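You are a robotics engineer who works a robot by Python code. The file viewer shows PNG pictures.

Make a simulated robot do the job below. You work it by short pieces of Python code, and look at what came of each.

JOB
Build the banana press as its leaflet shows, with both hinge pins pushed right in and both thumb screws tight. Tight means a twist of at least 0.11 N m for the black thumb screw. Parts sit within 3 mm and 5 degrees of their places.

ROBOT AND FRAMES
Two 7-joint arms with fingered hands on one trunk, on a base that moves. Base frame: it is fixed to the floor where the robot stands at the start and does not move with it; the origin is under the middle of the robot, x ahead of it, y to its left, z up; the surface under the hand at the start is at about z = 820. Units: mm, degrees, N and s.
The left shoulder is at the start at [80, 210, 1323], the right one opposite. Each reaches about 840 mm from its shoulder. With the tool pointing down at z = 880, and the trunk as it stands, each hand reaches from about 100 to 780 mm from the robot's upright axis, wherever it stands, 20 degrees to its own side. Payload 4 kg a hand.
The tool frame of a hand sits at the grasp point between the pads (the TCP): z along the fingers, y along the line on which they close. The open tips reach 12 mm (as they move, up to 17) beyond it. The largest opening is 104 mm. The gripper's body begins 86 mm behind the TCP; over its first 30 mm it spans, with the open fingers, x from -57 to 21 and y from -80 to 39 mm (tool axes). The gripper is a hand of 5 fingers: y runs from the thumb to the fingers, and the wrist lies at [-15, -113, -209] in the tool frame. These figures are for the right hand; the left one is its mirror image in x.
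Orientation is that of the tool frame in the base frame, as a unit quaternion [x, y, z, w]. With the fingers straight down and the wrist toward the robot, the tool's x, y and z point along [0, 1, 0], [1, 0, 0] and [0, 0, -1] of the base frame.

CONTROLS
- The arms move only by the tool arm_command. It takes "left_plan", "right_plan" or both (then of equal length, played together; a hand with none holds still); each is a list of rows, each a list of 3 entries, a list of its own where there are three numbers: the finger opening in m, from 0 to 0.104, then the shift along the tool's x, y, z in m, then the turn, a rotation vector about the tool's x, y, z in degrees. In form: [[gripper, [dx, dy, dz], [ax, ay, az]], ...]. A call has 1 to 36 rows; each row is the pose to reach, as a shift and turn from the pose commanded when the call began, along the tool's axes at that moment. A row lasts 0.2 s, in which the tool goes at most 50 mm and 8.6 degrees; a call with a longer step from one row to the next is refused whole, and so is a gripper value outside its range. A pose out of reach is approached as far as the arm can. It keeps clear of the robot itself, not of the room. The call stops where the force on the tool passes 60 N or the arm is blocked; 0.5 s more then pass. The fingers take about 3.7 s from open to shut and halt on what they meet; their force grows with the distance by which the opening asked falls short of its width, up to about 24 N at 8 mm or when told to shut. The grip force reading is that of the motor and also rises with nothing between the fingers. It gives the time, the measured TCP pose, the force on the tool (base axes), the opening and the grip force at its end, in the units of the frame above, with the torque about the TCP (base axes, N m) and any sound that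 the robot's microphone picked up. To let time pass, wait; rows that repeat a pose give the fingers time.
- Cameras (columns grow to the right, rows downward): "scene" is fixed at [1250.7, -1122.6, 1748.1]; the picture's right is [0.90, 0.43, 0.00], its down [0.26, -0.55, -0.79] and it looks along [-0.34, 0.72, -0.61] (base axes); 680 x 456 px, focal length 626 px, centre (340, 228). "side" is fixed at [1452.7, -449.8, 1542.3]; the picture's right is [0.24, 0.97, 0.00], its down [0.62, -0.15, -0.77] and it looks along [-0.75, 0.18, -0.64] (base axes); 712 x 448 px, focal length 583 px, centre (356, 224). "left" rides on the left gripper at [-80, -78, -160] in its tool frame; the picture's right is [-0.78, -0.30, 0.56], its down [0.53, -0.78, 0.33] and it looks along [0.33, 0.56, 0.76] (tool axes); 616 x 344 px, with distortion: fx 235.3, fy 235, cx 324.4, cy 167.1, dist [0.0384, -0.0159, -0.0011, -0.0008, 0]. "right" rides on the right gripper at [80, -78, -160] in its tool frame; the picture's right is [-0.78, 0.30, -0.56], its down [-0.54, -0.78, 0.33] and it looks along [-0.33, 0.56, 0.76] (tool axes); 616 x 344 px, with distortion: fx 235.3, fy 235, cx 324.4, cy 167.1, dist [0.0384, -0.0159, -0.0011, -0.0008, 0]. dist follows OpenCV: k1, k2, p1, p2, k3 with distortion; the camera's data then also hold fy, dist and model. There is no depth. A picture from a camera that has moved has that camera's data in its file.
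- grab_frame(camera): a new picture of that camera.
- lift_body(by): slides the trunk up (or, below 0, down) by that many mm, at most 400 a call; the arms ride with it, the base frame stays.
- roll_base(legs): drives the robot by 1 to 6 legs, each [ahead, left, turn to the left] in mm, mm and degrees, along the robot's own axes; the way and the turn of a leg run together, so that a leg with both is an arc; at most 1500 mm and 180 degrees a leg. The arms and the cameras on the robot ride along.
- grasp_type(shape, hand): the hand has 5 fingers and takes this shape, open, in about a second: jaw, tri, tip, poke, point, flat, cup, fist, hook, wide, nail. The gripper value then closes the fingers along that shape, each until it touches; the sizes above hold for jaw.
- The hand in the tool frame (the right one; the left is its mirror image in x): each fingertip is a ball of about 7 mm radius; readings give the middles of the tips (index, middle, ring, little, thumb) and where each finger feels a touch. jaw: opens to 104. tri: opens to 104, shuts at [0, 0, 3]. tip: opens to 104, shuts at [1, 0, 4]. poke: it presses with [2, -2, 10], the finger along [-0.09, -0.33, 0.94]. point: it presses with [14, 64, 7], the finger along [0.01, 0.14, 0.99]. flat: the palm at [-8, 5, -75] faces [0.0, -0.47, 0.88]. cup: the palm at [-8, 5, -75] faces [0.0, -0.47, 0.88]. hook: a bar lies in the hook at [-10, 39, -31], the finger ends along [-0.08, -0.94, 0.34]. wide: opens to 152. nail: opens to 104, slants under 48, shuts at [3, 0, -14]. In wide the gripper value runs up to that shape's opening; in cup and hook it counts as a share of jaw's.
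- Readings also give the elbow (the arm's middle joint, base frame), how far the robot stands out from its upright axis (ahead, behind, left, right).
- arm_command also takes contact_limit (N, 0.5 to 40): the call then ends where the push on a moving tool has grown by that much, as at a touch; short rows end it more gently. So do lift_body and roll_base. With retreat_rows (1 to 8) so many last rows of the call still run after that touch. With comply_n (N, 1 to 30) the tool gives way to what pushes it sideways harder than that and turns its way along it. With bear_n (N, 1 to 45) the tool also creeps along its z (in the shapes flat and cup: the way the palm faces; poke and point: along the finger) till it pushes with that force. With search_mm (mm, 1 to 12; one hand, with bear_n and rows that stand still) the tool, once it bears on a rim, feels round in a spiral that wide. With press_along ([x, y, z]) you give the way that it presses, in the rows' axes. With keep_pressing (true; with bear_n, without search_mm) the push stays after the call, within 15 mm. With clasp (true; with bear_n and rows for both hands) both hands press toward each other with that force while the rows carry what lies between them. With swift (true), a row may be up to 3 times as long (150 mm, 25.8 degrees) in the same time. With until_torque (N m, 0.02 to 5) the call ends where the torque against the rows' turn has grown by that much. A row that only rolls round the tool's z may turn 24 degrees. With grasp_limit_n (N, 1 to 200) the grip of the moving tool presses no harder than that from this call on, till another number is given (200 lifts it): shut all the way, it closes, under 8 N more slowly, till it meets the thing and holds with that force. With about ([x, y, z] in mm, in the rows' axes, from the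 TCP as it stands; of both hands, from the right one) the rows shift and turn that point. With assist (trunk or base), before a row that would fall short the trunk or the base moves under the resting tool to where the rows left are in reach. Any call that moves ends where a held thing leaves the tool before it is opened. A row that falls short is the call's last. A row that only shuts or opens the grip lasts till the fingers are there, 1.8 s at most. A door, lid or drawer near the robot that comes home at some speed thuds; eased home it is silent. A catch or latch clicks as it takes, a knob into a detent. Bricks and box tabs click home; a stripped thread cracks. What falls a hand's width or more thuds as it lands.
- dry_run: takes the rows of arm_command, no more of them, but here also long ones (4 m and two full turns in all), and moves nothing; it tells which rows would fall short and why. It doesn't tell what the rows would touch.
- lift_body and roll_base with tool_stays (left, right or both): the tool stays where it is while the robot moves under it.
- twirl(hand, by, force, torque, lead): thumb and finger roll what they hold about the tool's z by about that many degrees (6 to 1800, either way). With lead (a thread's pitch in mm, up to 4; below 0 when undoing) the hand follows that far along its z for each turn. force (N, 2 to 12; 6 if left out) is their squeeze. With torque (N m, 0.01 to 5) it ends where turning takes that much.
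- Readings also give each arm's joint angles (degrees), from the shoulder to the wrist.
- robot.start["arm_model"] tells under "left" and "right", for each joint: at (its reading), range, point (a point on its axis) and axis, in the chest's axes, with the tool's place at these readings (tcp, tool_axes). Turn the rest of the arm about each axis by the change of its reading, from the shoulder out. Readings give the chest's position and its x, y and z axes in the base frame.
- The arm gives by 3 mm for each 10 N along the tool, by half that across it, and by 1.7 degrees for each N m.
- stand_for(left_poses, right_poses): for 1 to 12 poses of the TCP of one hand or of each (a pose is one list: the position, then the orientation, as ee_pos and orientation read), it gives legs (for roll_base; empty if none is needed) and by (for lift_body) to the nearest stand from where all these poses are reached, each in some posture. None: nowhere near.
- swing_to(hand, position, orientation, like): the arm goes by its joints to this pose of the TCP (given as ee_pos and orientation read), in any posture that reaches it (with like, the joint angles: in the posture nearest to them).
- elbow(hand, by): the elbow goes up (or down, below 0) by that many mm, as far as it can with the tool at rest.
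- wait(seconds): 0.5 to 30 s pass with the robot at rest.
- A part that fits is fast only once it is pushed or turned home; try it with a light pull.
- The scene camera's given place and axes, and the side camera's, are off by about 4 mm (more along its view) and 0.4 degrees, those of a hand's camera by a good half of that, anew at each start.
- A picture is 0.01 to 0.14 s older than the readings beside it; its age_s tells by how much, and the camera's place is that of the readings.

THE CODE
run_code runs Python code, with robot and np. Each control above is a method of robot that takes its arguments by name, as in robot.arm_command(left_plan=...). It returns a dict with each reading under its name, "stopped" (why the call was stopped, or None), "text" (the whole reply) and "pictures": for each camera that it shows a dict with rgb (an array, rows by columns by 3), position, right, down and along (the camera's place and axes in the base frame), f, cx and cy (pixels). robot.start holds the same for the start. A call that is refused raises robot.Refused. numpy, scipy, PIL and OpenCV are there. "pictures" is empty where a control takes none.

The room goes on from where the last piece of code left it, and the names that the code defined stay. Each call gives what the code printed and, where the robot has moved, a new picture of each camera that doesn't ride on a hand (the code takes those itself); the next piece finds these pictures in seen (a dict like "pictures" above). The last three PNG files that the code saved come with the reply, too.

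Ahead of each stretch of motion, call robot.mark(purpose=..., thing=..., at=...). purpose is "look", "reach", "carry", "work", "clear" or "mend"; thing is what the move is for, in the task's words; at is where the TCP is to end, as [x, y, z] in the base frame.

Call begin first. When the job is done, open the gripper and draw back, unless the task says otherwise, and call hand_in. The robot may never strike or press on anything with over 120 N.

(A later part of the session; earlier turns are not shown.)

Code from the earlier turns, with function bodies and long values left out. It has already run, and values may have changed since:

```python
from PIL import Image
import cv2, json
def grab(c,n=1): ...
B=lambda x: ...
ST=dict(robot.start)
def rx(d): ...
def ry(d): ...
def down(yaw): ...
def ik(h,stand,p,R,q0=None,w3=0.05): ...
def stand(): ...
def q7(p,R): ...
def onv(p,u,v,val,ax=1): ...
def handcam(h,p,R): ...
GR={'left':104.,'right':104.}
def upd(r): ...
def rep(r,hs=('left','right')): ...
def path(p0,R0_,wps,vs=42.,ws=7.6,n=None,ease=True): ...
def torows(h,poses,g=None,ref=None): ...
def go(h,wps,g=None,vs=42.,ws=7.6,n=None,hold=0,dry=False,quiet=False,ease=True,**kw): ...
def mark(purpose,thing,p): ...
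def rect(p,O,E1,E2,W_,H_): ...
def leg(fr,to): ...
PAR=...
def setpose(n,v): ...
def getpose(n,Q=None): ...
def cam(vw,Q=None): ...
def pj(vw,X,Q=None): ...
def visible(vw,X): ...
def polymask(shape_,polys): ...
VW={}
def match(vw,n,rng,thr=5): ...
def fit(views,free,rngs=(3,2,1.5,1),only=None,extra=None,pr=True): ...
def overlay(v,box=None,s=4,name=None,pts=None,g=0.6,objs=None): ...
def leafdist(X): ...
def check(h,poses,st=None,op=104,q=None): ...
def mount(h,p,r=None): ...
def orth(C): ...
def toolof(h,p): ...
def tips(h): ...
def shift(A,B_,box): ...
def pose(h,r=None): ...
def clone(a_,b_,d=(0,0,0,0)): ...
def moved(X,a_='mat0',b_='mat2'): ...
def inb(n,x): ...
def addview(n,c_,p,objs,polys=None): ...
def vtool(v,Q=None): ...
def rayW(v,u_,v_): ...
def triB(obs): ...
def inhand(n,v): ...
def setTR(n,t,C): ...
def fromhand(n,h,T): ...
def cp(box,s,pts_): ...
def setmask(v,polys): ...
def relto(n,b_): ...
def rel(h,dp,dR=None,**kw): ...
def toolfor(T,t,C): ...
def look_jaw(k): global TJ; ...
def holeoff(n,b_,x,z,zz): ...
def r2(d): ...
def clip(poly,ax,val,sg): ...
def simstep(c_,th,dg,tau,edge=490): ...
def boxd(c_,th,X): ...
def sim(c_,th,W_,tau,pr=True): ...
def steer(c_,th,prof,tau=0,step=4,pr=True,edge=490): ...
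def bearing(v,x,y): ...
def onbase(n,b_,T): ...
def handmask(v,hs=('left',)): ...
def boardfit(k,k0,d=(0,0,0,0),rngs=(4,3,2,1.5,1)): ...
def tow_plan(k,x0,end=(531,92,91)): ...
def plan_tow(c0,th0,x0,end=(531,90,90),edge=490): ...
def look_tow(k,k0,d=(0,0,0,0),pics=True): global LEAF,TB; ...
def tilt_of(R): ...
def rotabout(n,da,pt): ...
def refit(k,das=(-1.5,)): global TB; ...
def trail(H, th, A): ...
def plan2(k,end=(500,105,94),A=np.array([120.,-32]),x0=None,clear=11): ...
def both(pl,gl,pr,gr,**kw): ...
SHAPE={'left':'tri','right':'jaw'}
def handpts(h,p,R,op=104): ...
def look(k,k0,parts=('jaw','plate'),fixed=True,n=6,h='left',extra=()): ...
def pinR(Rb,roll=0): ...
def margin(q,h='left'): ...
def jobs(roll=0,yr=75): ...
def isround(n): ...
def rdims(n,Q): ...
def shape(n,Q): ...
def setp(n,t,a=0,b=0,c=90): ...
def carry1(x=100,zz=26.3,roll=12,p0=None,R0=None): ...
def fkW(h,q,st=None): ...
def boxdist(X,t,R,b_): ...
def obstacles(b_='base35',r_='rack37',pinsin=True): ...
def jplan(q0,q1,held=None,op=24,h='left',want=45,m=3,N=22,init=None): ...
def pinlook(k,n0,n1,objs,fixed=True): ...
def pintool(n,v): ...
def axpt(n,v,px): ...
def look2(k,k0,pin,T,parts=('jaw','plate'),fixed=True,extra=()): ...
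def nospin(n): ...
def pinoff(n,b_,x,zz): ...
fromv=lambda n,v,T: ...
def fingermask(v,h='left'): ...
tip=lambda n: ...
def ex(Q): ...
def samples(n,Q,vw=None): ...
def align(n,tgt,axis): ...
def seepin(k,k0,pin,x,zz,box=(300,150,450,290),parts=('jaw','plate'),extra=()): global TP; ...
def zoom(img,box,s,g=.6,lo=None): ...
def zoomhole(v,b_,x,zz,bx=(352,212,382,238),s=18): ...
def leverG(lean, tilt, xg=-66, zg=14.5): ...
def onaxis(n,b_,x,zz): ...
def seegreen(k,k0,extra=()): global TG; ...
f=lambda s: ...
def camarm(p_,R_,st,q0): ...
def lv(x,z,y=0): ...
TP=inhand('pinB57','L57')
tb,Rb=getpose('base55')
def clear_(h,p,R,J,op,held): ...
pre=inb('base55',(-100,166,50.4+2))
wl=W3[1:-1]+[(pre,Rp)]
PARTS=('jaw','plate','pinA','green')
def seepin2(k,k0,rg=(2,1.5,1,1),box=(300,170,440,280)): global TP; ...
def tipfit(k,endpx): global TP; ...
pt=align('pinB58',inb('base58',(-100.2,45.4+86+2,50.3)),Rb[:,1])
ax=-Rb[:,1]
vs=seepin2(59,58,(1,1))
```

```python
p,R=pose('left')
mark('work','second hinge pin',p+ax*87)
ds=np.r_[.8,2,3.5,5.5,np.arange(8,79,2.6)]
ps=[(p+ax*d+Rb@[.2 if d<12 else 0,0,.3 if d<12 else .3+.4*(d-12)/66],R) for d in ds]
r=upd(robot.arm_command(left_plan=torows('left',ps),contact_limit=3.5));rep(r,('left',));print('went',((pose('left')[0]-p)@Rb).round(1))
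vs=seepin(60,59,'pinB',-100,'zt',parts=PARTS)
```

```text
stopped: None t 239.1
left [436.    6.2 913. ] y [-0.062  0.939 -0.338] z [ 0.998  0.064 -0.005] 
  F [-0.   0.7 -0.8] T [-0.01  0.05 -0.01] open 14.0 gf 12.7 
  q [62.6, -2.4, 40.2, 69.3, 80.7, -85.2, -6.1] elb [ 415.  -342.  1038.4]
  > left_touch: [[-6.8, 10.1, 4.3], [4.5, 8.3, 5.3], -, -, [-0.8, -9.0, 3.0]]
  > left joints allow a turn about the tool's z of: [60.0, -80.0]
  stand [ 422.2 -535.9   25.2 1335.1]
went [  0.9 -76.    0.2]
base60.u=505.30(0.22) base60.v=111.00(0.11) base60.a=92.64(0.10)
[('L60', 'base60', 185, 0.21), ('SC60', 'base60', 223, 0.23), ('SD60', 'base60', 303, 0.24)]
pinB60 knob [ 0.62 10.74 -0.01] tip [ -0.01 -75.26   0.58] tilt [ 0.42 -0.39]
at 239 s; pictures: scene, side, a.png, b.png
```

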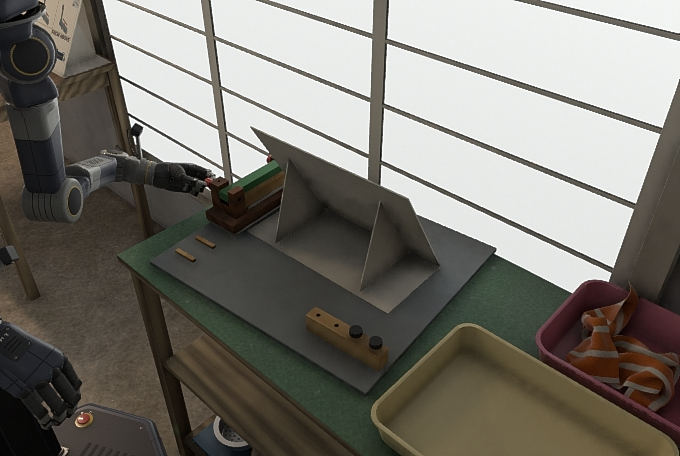

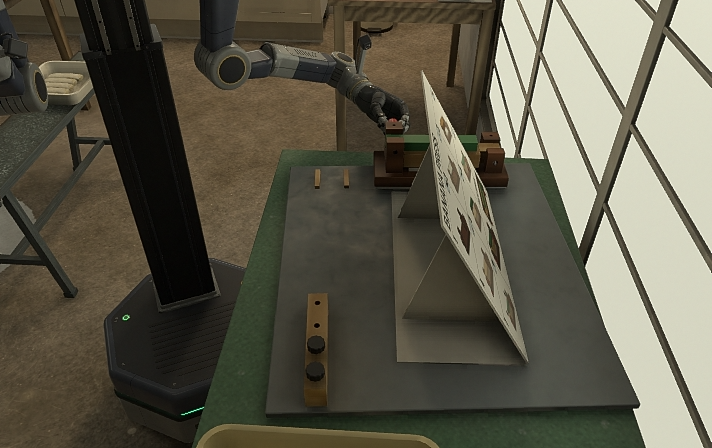

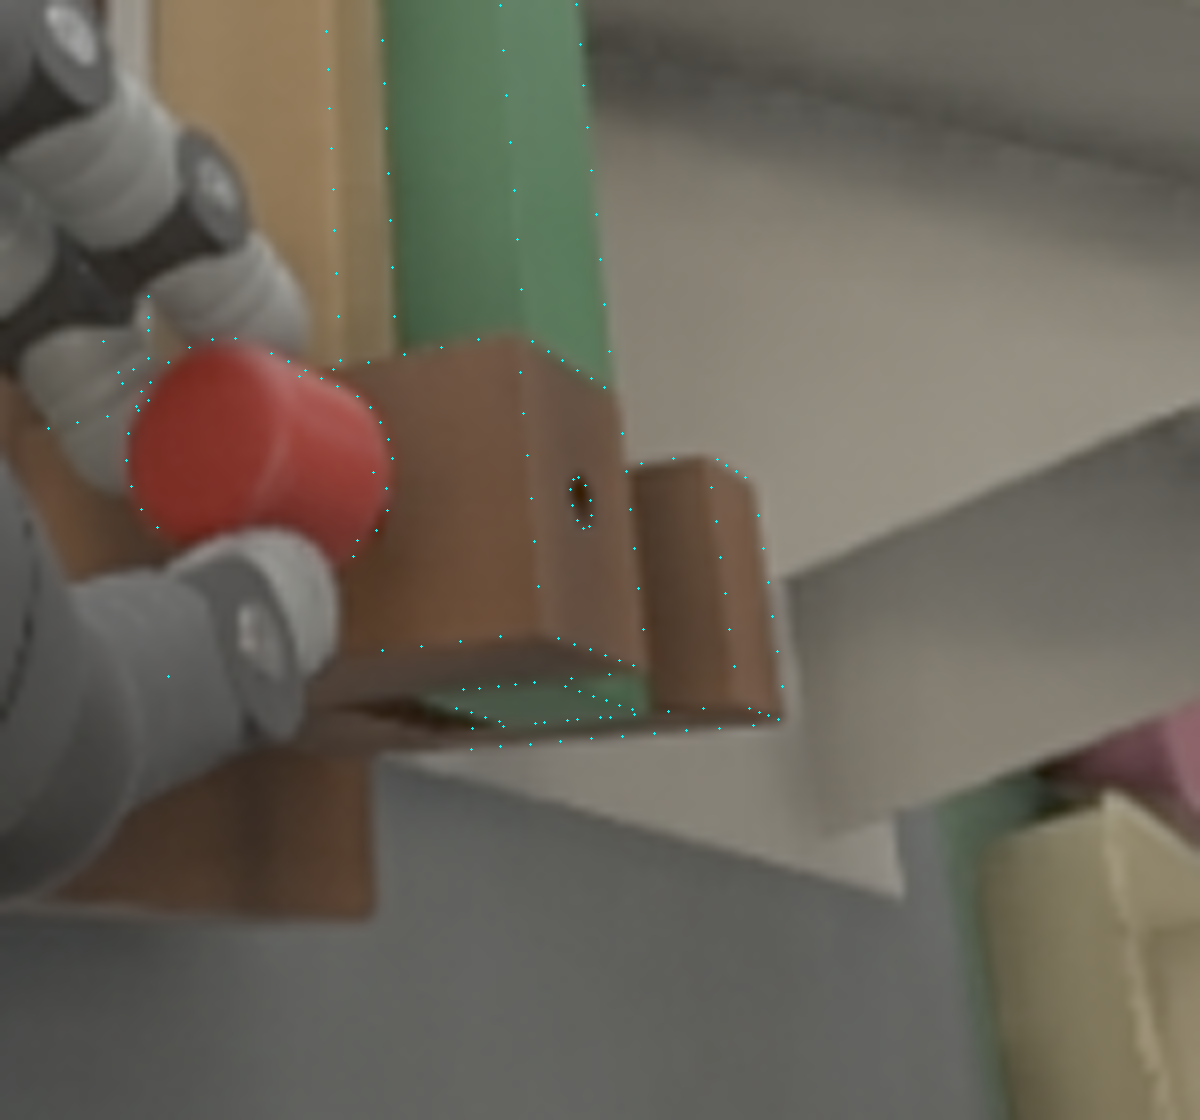

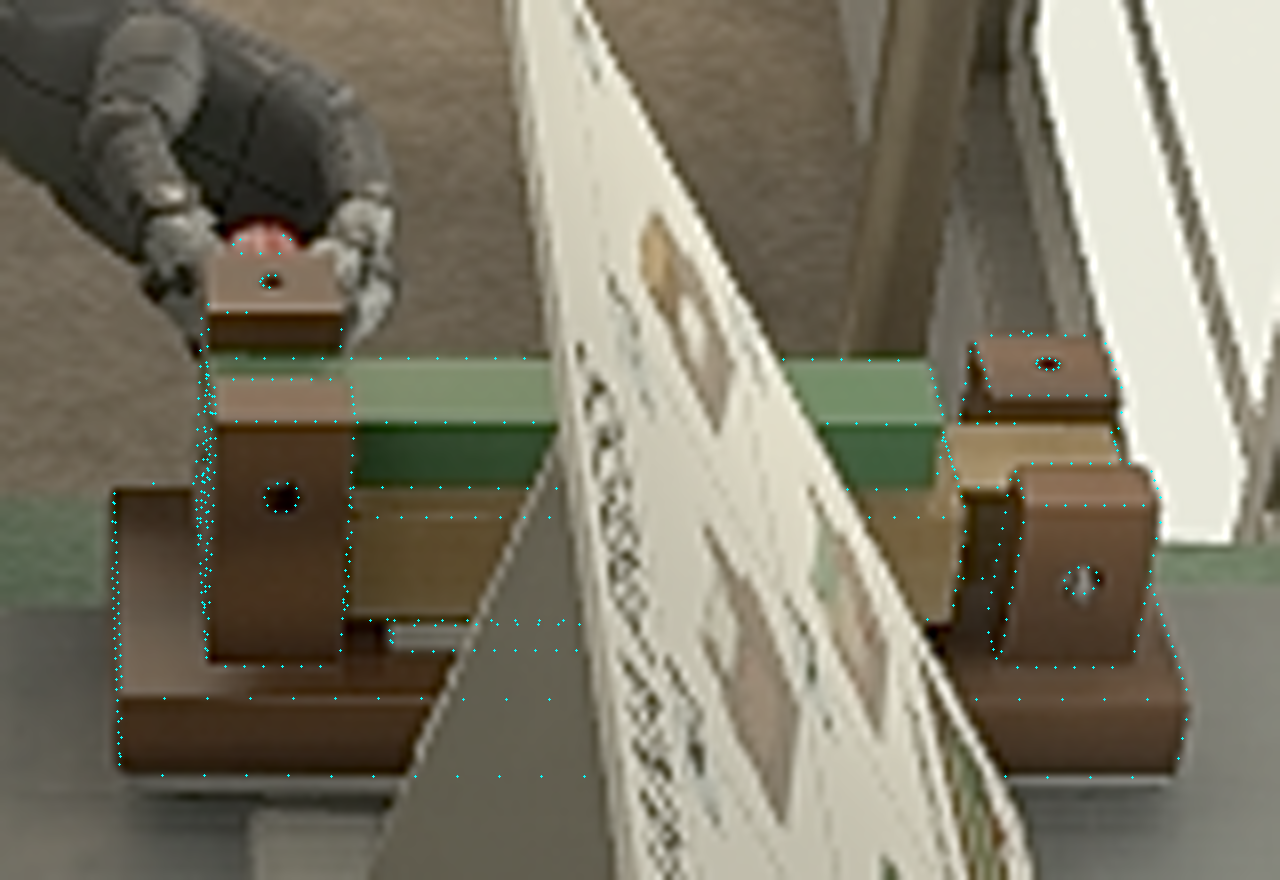

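```python
p,R=pose('left')
ds=[1.5,4,6.5,8.5,10,11.2,12.1,12.9,13.6,14.3,15,15.7]
r=upd(robot.arm_command(left_plan=torows('left',[(p+ax*d,R) for d in ds]),contact_limit=3.2));rep(r,('left',));print('went',((pose('left')[0]-p)@Rb).round(1))
vs=seepin(61,60,'pinB',-100,'zt',parts=PARTS);overlay('SC61',(190,165,260,230),12,'c.png')
```

```text
stopped: stopped in row 8 (left hand): the force on the tool changed by as much as was asked; the commanded pose now lies on the row's line, as far along as the tool got t 241.2
left [449.3   7.4 914.2] y [-0.061  0.939 -0.338] z [ 0.998  0.064 -0.003] 
  F [-0.8 -0.4 -1.1] T [ 0.01  0.01 -0.03] open 13.9 gf 15.8 
  q [61.2, -3.8, 38.2, 70.3, 82.8, -82.3, -5.8] elb [ 415.  -350.1 1036.4]
  > left_touch: [[-8.8, 10.1, 4.2], [5.0, 6.3, 5.1], -, -, [-0.8, -10.1, 3.0]]
  > left joints allow a turn about the tool's z of: [60.0, -80.0]
  > stopped in row 8 (left hand): the force on the tool changed by as much as was asked; the commanded pose now lies on the row's line, as far along as the tool got
  stand [ 422.2 -535.9   25.2 1335.1]
went [  0.7 -13.4   1.2]
base61.u=505.29(0.22) base61.v=110.98(0.12) base61.a=92.61(0.10)
[('L61', 'base61', 175, 0.14), ('SC61', 'base61', 203, 0.24), ('SD61', 'base61', 309, 0.24)]
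pinB61 knob [ 1.46 -0.55  0.03] tip [  0.9  -86.54   0.62] tilt [ 0.37 -0.4 ]
at 241 s; pictures: scene, side, a.png, b.png, c.png
```

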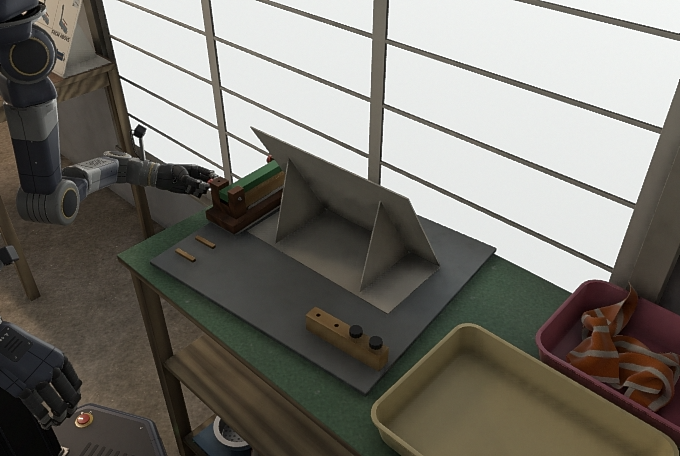

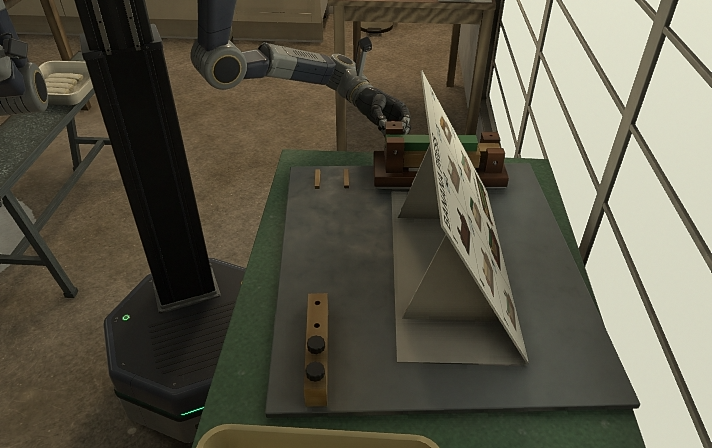

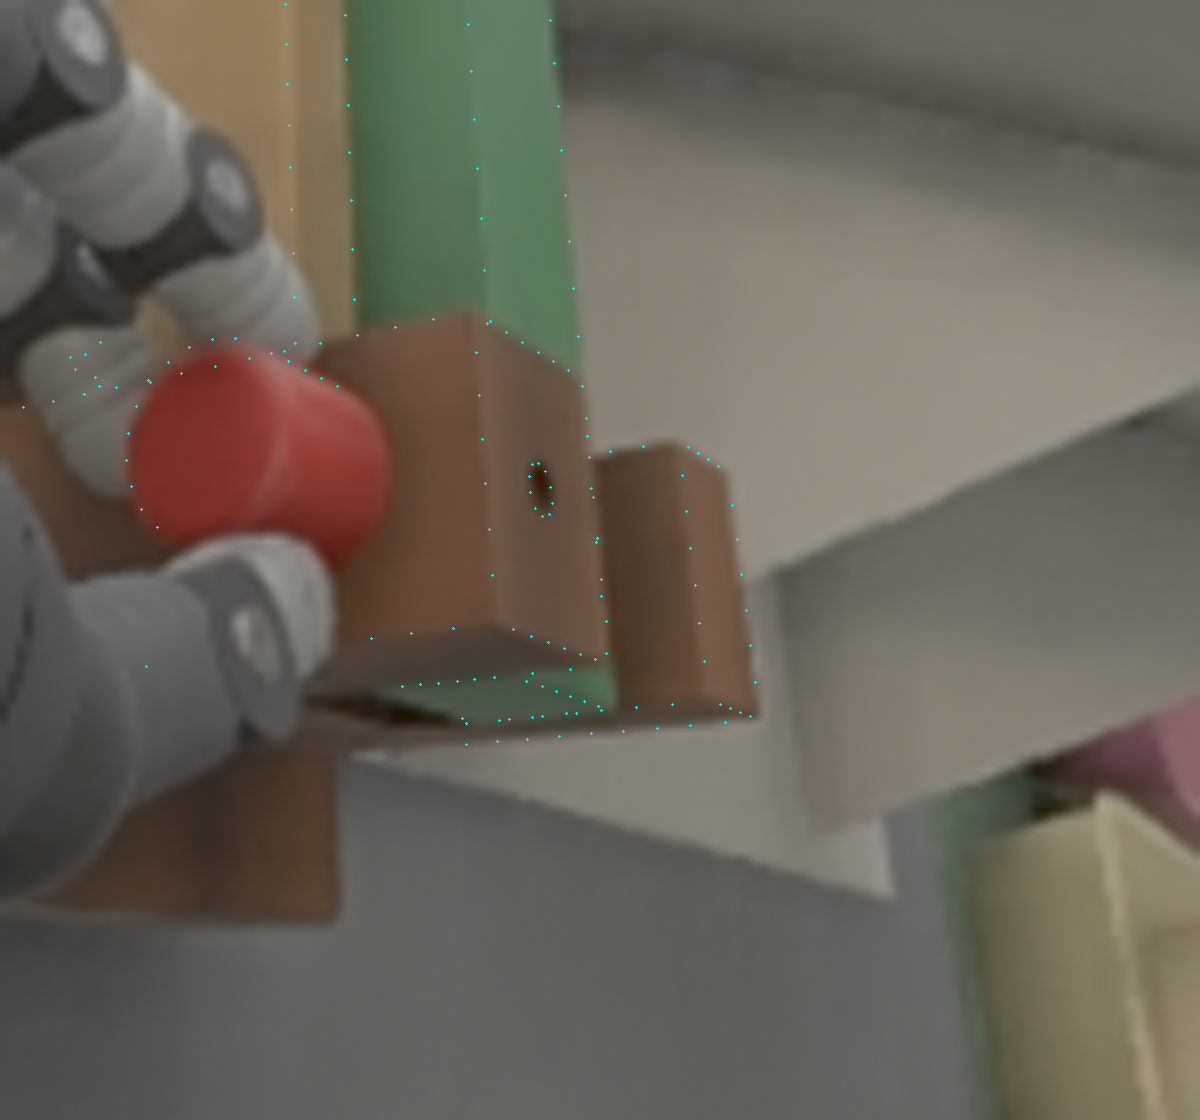

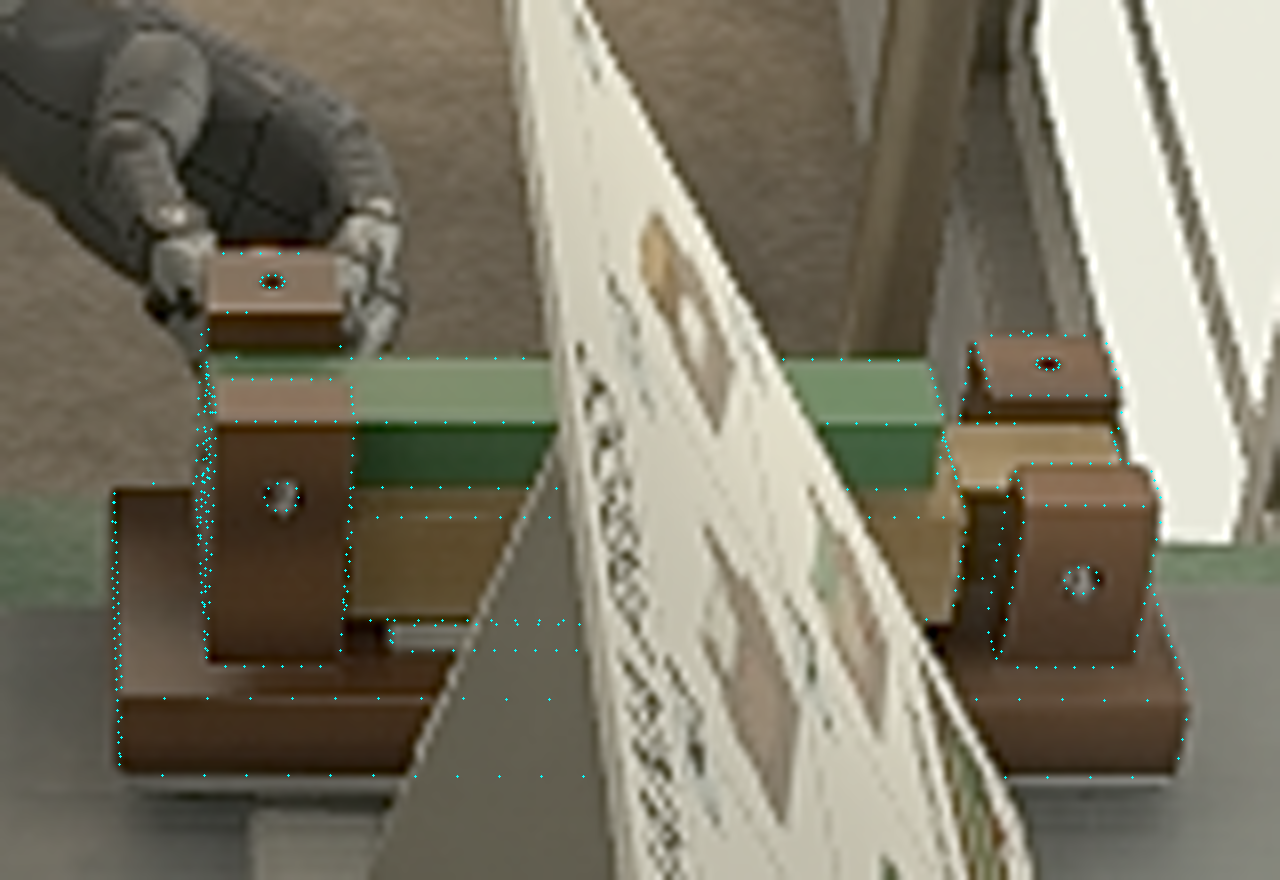

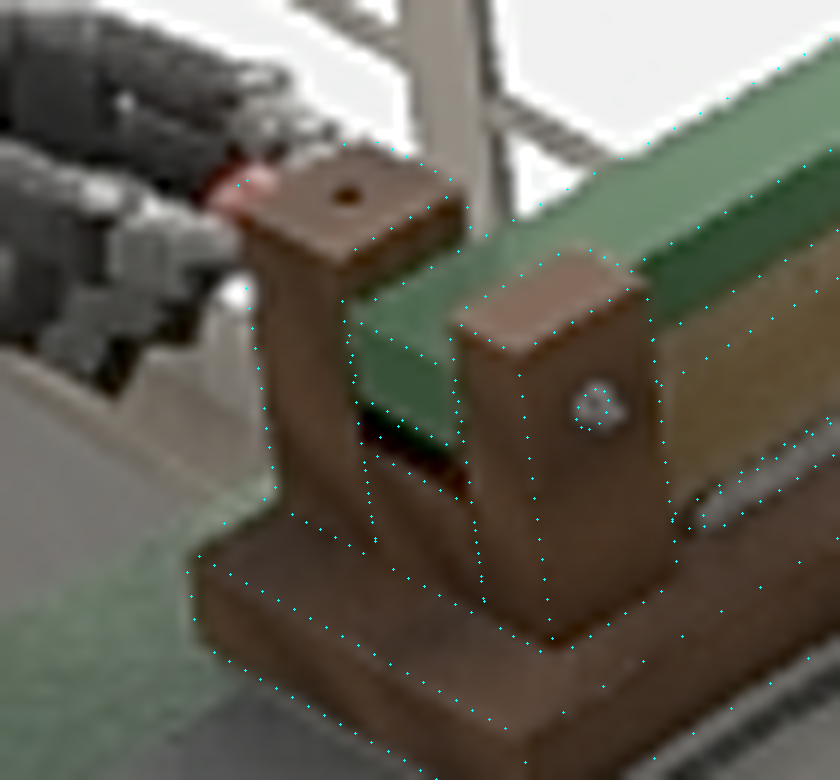

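```python
p,R=pose('left');pb=p-ax*42+[0,-8,14]
mark('clear','second hinge pin',pb)
ps=[(p,R)]+path(p,R,[(p-ax*16,R),(pb,R)],vs=13)
r=upd(robot.arm_command(left_plan=torows('left',ps,[32]+[50]*(len(ps)-1)),grasp_limit_n=200));GR['left']=50;rep(r,('left',))
PARTS=('jaw','plate','pinA','green','pinB')
vs=look(62,61,PARTS,n=12)
fit(vs,['L62:uvzabc','base62:uva'],rngs=(3,2,1.5,1),only=['base62'])
setp('pinB62',inb('base62',(-100,46.7,50.2)),PAR['base62.a'],0,0)
fit(vs[:1],['pinB62:uvz'],rngs=(1.5,1,1),only=['pinB62'],extra=onaxis('pinB62','base62',-100,'zt'));pinoff('pinB62','base62',-100,'zt')
overlay('L62',(290,150,440,290),7,'a.png');overlay('SC62',(190,165,260,230),12,'c.png')
sA=getpose('scrA37')[0];sB=getpose('scrB37')[0];st2=(492,-536,25.2,stand()[3])
for n,p_,yw in(('A',sA+[0,0,8],65),('Aup',sA+[0,0,50],65),('B',sB+[0,0,8],45),('Bup',sB+[0,0,50],45),('low',inb('base62',(100,31,85)),70),('tall',inb('base62',(-100,31,110)),70),('tall',inb('base62',(-100,31,82)),70),('push',np.array([430,275,838.]),45)):
    q,e,J=ik('left',st2,p_,down(yw),[20,10,0,90,0,-60,0]);print(n,q,e,margin(q),round(np.linalg.norm(J[2]-J[0])))
```

```text
stopped: None t 243.6
left [407.5  -3.2 927.3] y [-0.063  0.938 -0.341] z [ 0.998  0.066 -0.003] 
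  F [ 0.7 -0.4  0.2] T [0.   0.03 0.03] open 50.1 gf 0.0 
  q [66.4, 0.1, 45.0, 70.3, 76.1, -93.1, -4.8] elb [ 415.9 -327.5 1032.5]
  > left joints allow a turn about the tool's z of: [50.0, -60.0]
  stand [ 422.2 -535.9   25.2 1335.1]
base62.u=505.32(0.22) base62.v=111.06(0.11) base62.a=92.53(0.10)
[('L62', 'base62', 193, 0.15), ('SC62', 'base62', 240, 0.23), ('SD62', 'base62', 297, 0.23)]
pinB62.u=463.32(0.62) pinB62.v=9.07(0.15) pinB62.z=914.55(0.15)
[('L62', 'pinB62', 28, 0.35)]
pinB62 knob [-0.08  1.16 -0.25] tip [ -0.08 -84.84  -0.09] tilt [-0.   -0.11]
A [ -8.  40.  -7.  47. -27. -66.  61.] 0.0 45.0 534
Aup [ -8.  40.  -6.  54. -26. -73.  56.] 0.0 42.0 516
B [ -6.  45.  -6.  38. -18. -52.  38.] 0.0 36.0 555
Bup [ -6.  46.  -6.  46. -16. -60.  35.] 0.0 44.0 538
low [ 64.  32.  14.  73.  12. -72. -34.] 0.0 43.0 459
tall [ 50.  -4.  26. 119.  20. -83. -28.] 0.0 28.0 271
tall [ 48.  -7.  27. 115.  21. -76. -28.] 0.0 32.0 288
push [ 79.  61.  19.   2.  24. -50. -85.] 6.8 0.0 599
at 244 s; pictures: scene, side, a.png, c.png
```

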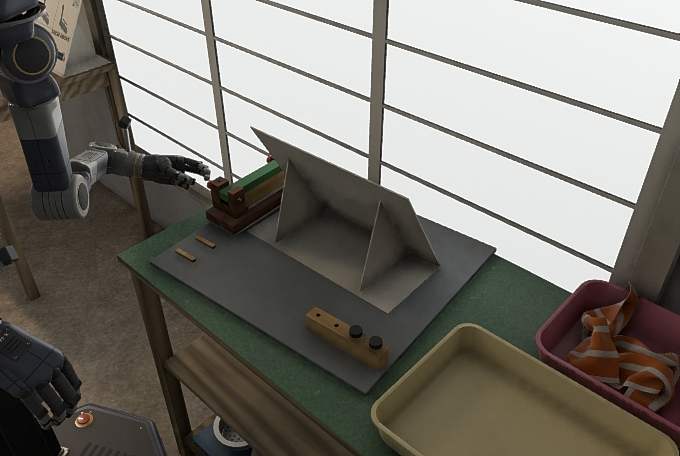

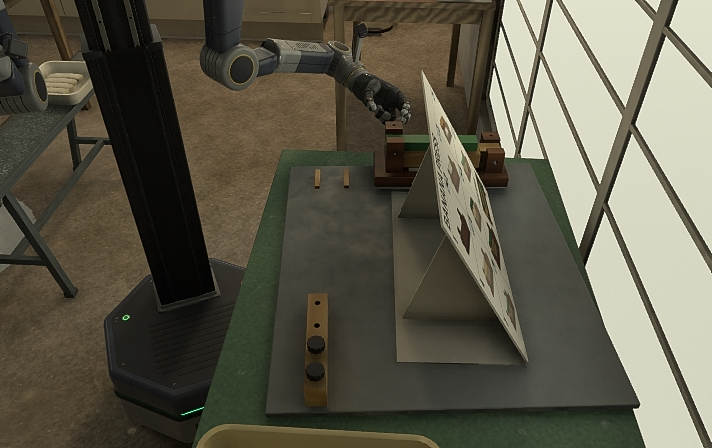

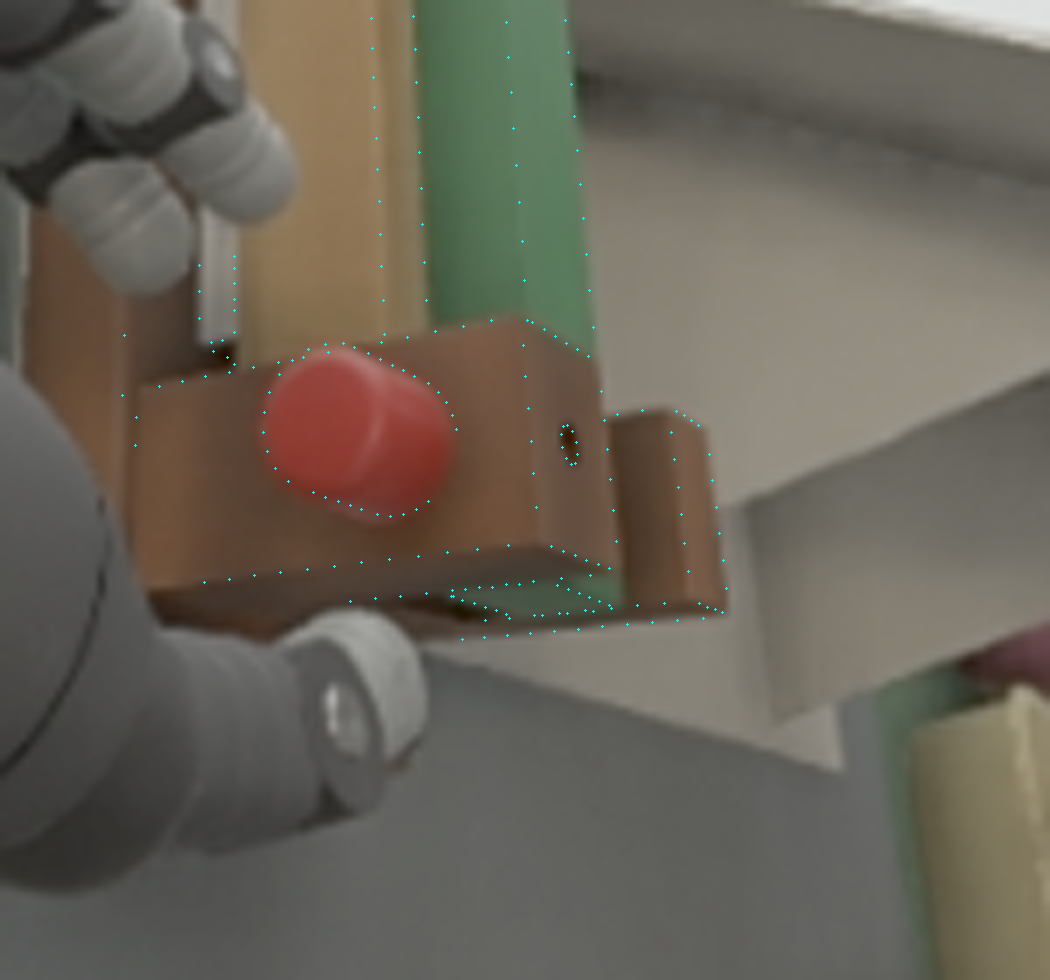

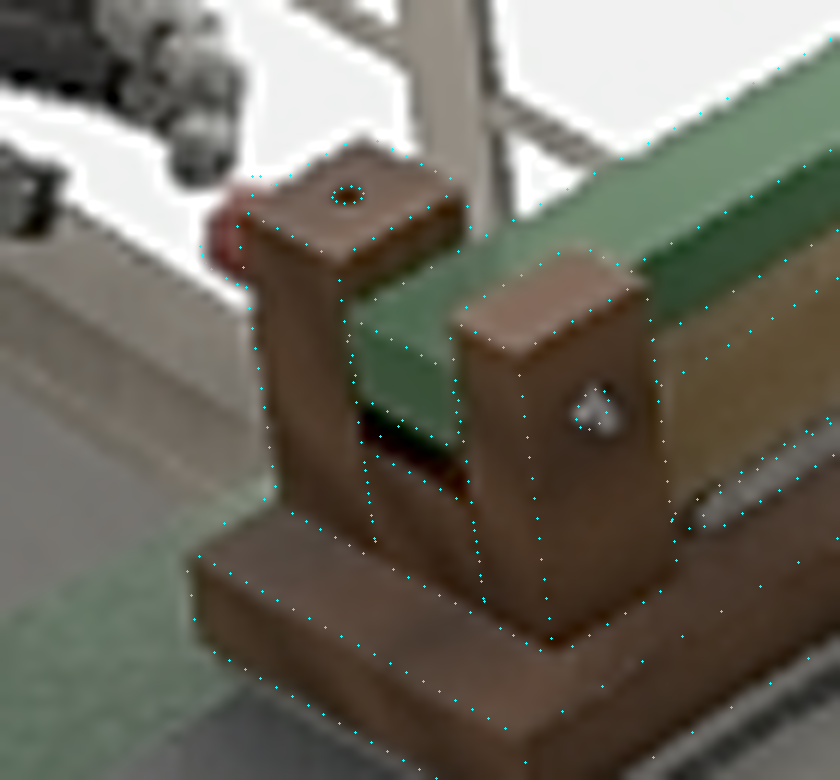

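```python
RsA=down(68);pre=sA+[-55,0,52]
qb,e,J=ik('left',stand(),pre,RsA,[-5,40,-7,55,-25,-70,55]);print(qb,e)
OBS=obstacles('base62',pinsin=False)+[('knob',*getpose('base62'),(-112,-88,45,68,39,62))];SHAPE['left']='tip'
W4,Q4=jplan(ST['left_joint angles'],qb,None,op=80,init=[[62,-8,25,110,45,-92,5],[35,0,0,120,10,-88,30],[8,25,-8,95,-15,-88,50]])
wl=W4[1:-1]+[(pre,RsA)];go('left',wl,dry=True)
```

```text
[ -9.  45.  -6.  48. -27. -73.  61.] 0.0
cost 63.2 ['leaf', 'table', 'board', 'press', 'posts', 'rack', 'stand', 'knob']
[412.  -1. 929.] [ 1.    0.06 -0.  ] [ 66.   0.  45.  70.  76. -93.  -5.] [165.  55.  63.  52.  42. 468. 219.  26.  82.]
[409.   7. 964.] [ 0.99  0.03 -0.15] [ 65.   0.  45.  82.  71. -94.   0.] [156.  98.  99.  83.  47. 470. 223.  38.  83.]
[420.   8. 997.] [ 0.95 -0.02 -0.3 ] [ 63.   0.  43.  94.  66. -95.   6.] [139. 136. 129. 109.  51. 471. 211.  53.  83.]
[ 453.    1. 1021.] [ 0.89 -0.1  -0.45] [ 58.  -0.  40. 106.  58. -96.  12.] [104. 166. 150. 126.  55. 450. 175.  67.  83.]
[ 507.  -21. 1036.] [ 0.78 -0.22 -0.58] [ 50.  -1.  33. 116.  49. -97.  20.] [ 66. 173. 164. 139.  67. 405. 117.  85.  83.]
[ 565.  -55. 1044.] [ 0.66 -0.32 -0.68] [ 40.  -2.  25. 124.  37. -98.  28.] [ 43. 174. 172. 148.  78. 343.  60. 111.  83.]
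[ 618.  -84. 1046.] [ 0.54 -0.36 -0.76] [ 29.  -0.  17. 127.  26. -98.  36.] [ 60. 171. 175. 162. 111. 289.  47. 150.  83.]
[ 670. -100. 1039.] [ 0.45 -0.37 -0.81] [ 19.   4.  10. 124.  14. -97.  41.] [ 77. 164. 165. 184. 131. 237.  45. 189.  83.]
[ 728. -105. 1024.] [ 0.36 -0.34 -0.87] [ 11.  11.   5. 115.   4. -94.  46.] [ 85. 160. 155. 202. 165. 181.  46. 235.  83.]
[ 791. -107. 1003.] [ 0.26 -0.29 -0.92] [  4.  19.   1. 102.  -6. -90.  49.] [ 93. 158. 139. 236. 214. 124.  45. 235.  83.]
[ 852. -106.  980.] [ 0.18 -0.21 -0.96] [ -2.  27.  -2.  85. -14. -85.  53.] [102. 139. 120. 244. 224.  81.  45. 235.  83.]
[ 904. -102.  956.] [ 0.09 -0.11 -0.99] [ -6.  36.  -4.  67. -21. -79.  57.] [113. 119. 100. 255. 229.  60.  45. 249.  83.]
[945. -96. 935.] [ 0.01 -0.01 -1.  ] [ -9.  45.  -6.  48. -27. -73.  61.] [123. 103.  84. 275. 246.  41.  53. 275.  83.]
19 rows every row is in reach
left fingertips at the last pose, as now bent (base frame): [[904.0, -343.0, 929.0], [890.0, -332.0, 929.0], [853.0, -352.0, 988.0], [843.0, -345.0, 995.0], [857.0, -388.0, 930.0]]
at 244 s; pictures: scene, side
```

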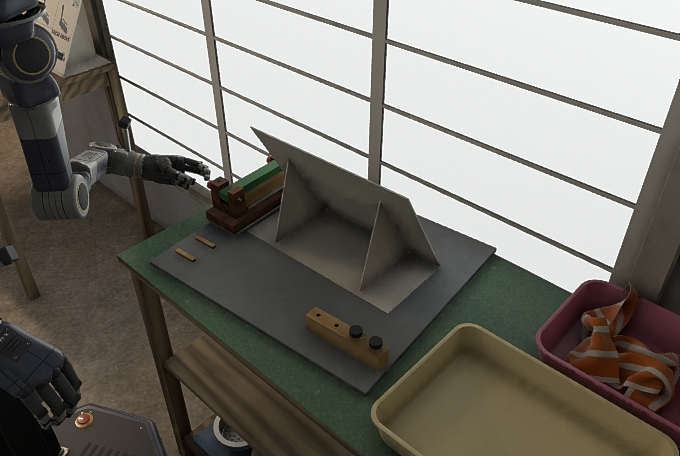

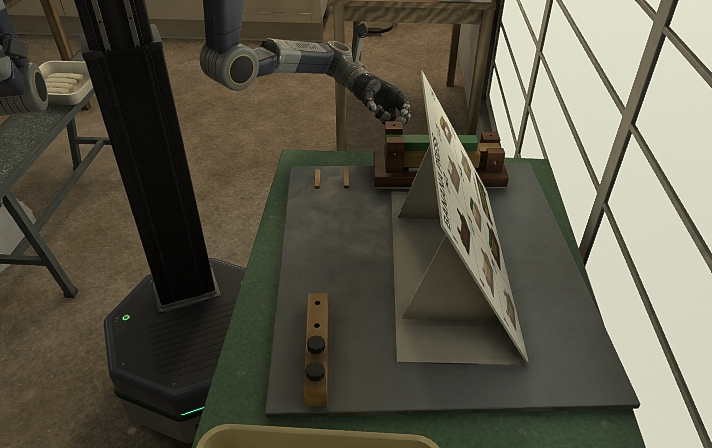

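```python
mark('reach','first thumb screw',sA+[0,0,8])
r=upd(robot.grasp_type(shape='tip',hand='left'));print(ST['left_opening'],ST['left_fingertips'])
r=go('left',wl,g=38,quiet=True);print(r['stopped'])
s0=stand();r=upd(robot.roll_base(legs=[leg(s0,(s0[0]+55,s0[1],s0[2]))]));rep(r,('left',));print(ST['left_fingertips'])
oo=['rack37','mat37','scrB37']
addview('L63','left',grab('left',8),oo+['scrA37']);fit(['L63'],['L63:uvzabc'],rngs=(3,2,1.5,1));dv=vtool('L63')[0]-pose('left')[0];print(dv.round(2))
overlay('L63',(240,100,480,300),6,'a.png')
```

```text
99.1 [[0.3, 53.3, 3.3], [8.8, -4.5, -43.9], [24.9, -6.8, -55.4], [37.0, -7.7, -62.3], [0.0, -57.9, 1.7]]
None
stopped: None t 251.1
left [1001.7  -97.6  931.6] y [0.371 0.929 0.001] z [ 0.002  0.    -1.   ] 
  F [ 0.1 -0.9  0.2] T [0.04 0.   0.02] open 34.0 gf 0.0 
  q [-3.6, 46.0, -19.3, 47.9, -19.3, -74.4, 64.8] elb [ 644.9 -232.  1114. ]
  stand [ 470.8 -537.6   25.2 1335. ]
[[0.0, 25.6, 4.2], [8.2, -3.3, -48.0], [24.9, -6.8, -55.4], [36.0, -8.1, -62.1], [-0.4, -26.8, 2.7]]

[('L63', 'rack37', 74, 0.12), ('L63', 'mat37', 56, 0.18), ('L63', 'scrB37', 31, 0.24), ('L63', 'scrA37', 31, 0.13)]
[ 0.57 -0.5   0.26]
at 251 s; pictures: scene, side, a.png
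```

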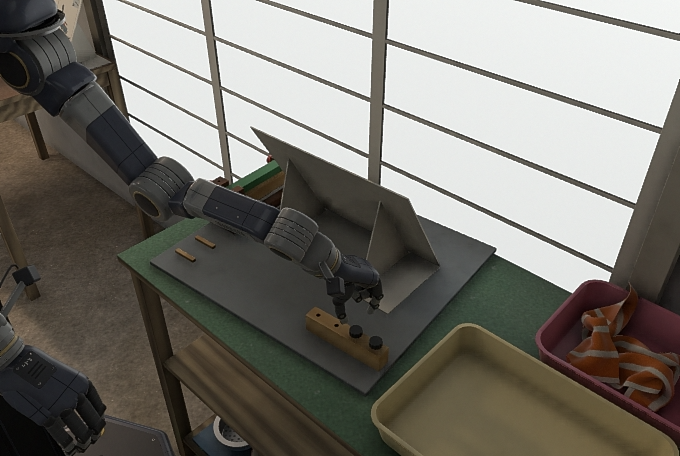

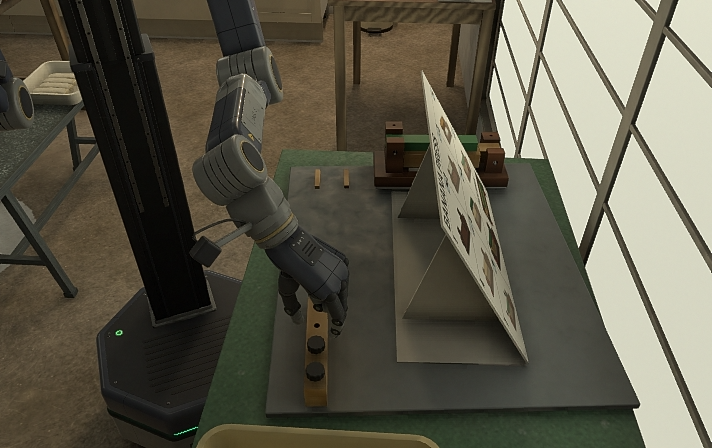

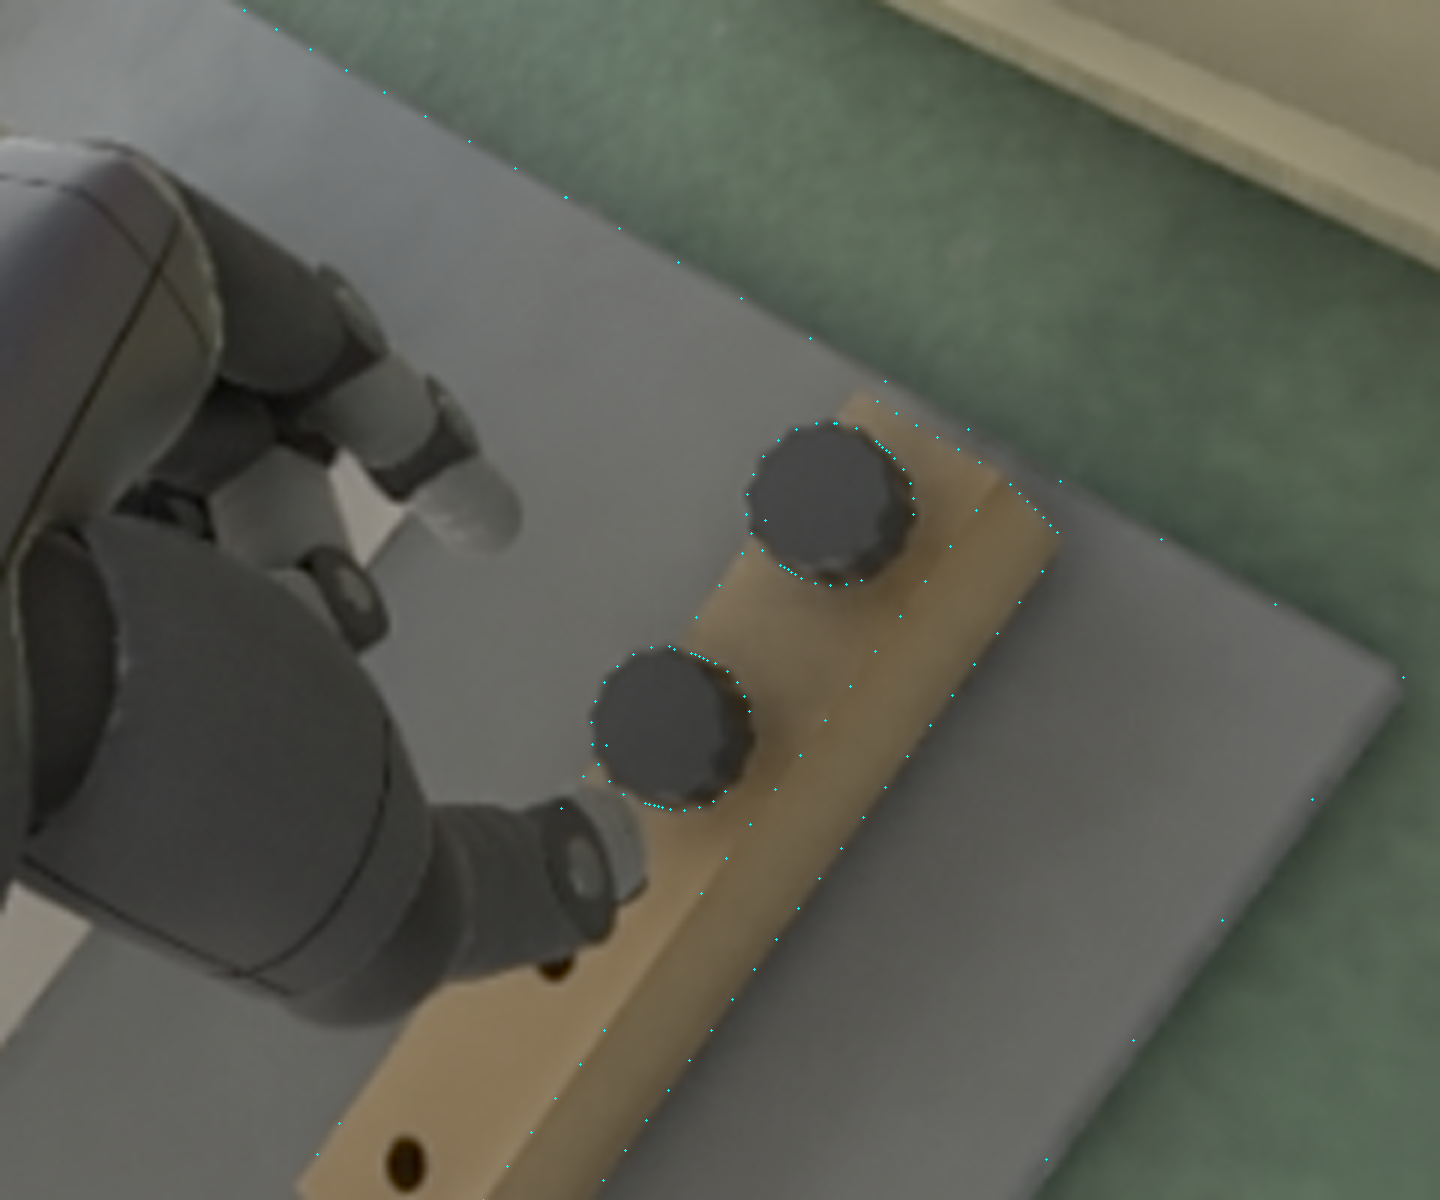

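```python
pg=sA+[0,0,7.6]-dv+RsA@[.1,.4,0]
r=go('left',[(pg+[0.6,0,14],RsA),(pg+[0.6,0,0],RsA)],g=34,vs=14)
addview('L64','left',grab('left',8),oo+['scrA37']);addview('SC64','scene',grab('scene',8),oo+['scrA37']);addview('SD64','side',grab('side',8),oo+['scrA37'])
fit(['L64'],['L64:uvzabc'],rngs=(3,2,1.5,1));p,R=vtool('L64');print('screw in tool',(R.T@(sA-p)).round(2),ST['left_fingertips'])
overlay('L64',(270,130,430,270),8,'a.png');overlay('SD64',(285,310,350,385),12,'b.png')
```

```text
stopped: None t 252.5
left [996.7 -97.7 886.2] y [0.37  0.929 0.001] z [ 0.004 -0.001 -1.   ] 
  F [0.  0.2 0.9] T [-0.02  0.02  0.01] open 31.4 gf 0.1 
  q [-4.4, 44.9, -19.6, 40.7, -20.6, -67.3, 68.9] elb [ 640.5 -237.  1108.2]
  > left joints allow a turn about the tool's z of: [100.0, -30.0]
  stand [ 470.6 -537.6   25.2 1334.5]

[('L64', 'rack37', 64, 0.12), ('L64', 'mat37', 56, 0.14), ('L64', 'scrB37', 30, 0.14), ('L64', 'scrA37', 30, 0.23)]
screw in tool [-2.18 -0.15  7.8 ] [[-0.1, 23.6, 3.5], [8.2, -3.3, -48.0], [24.9, -6.8, -55.4], [36.0, -8.1, -62.1], [0.4, -24.0, 2.9]]
at 252 s; pictures: scene, side, a.png, b.png
```

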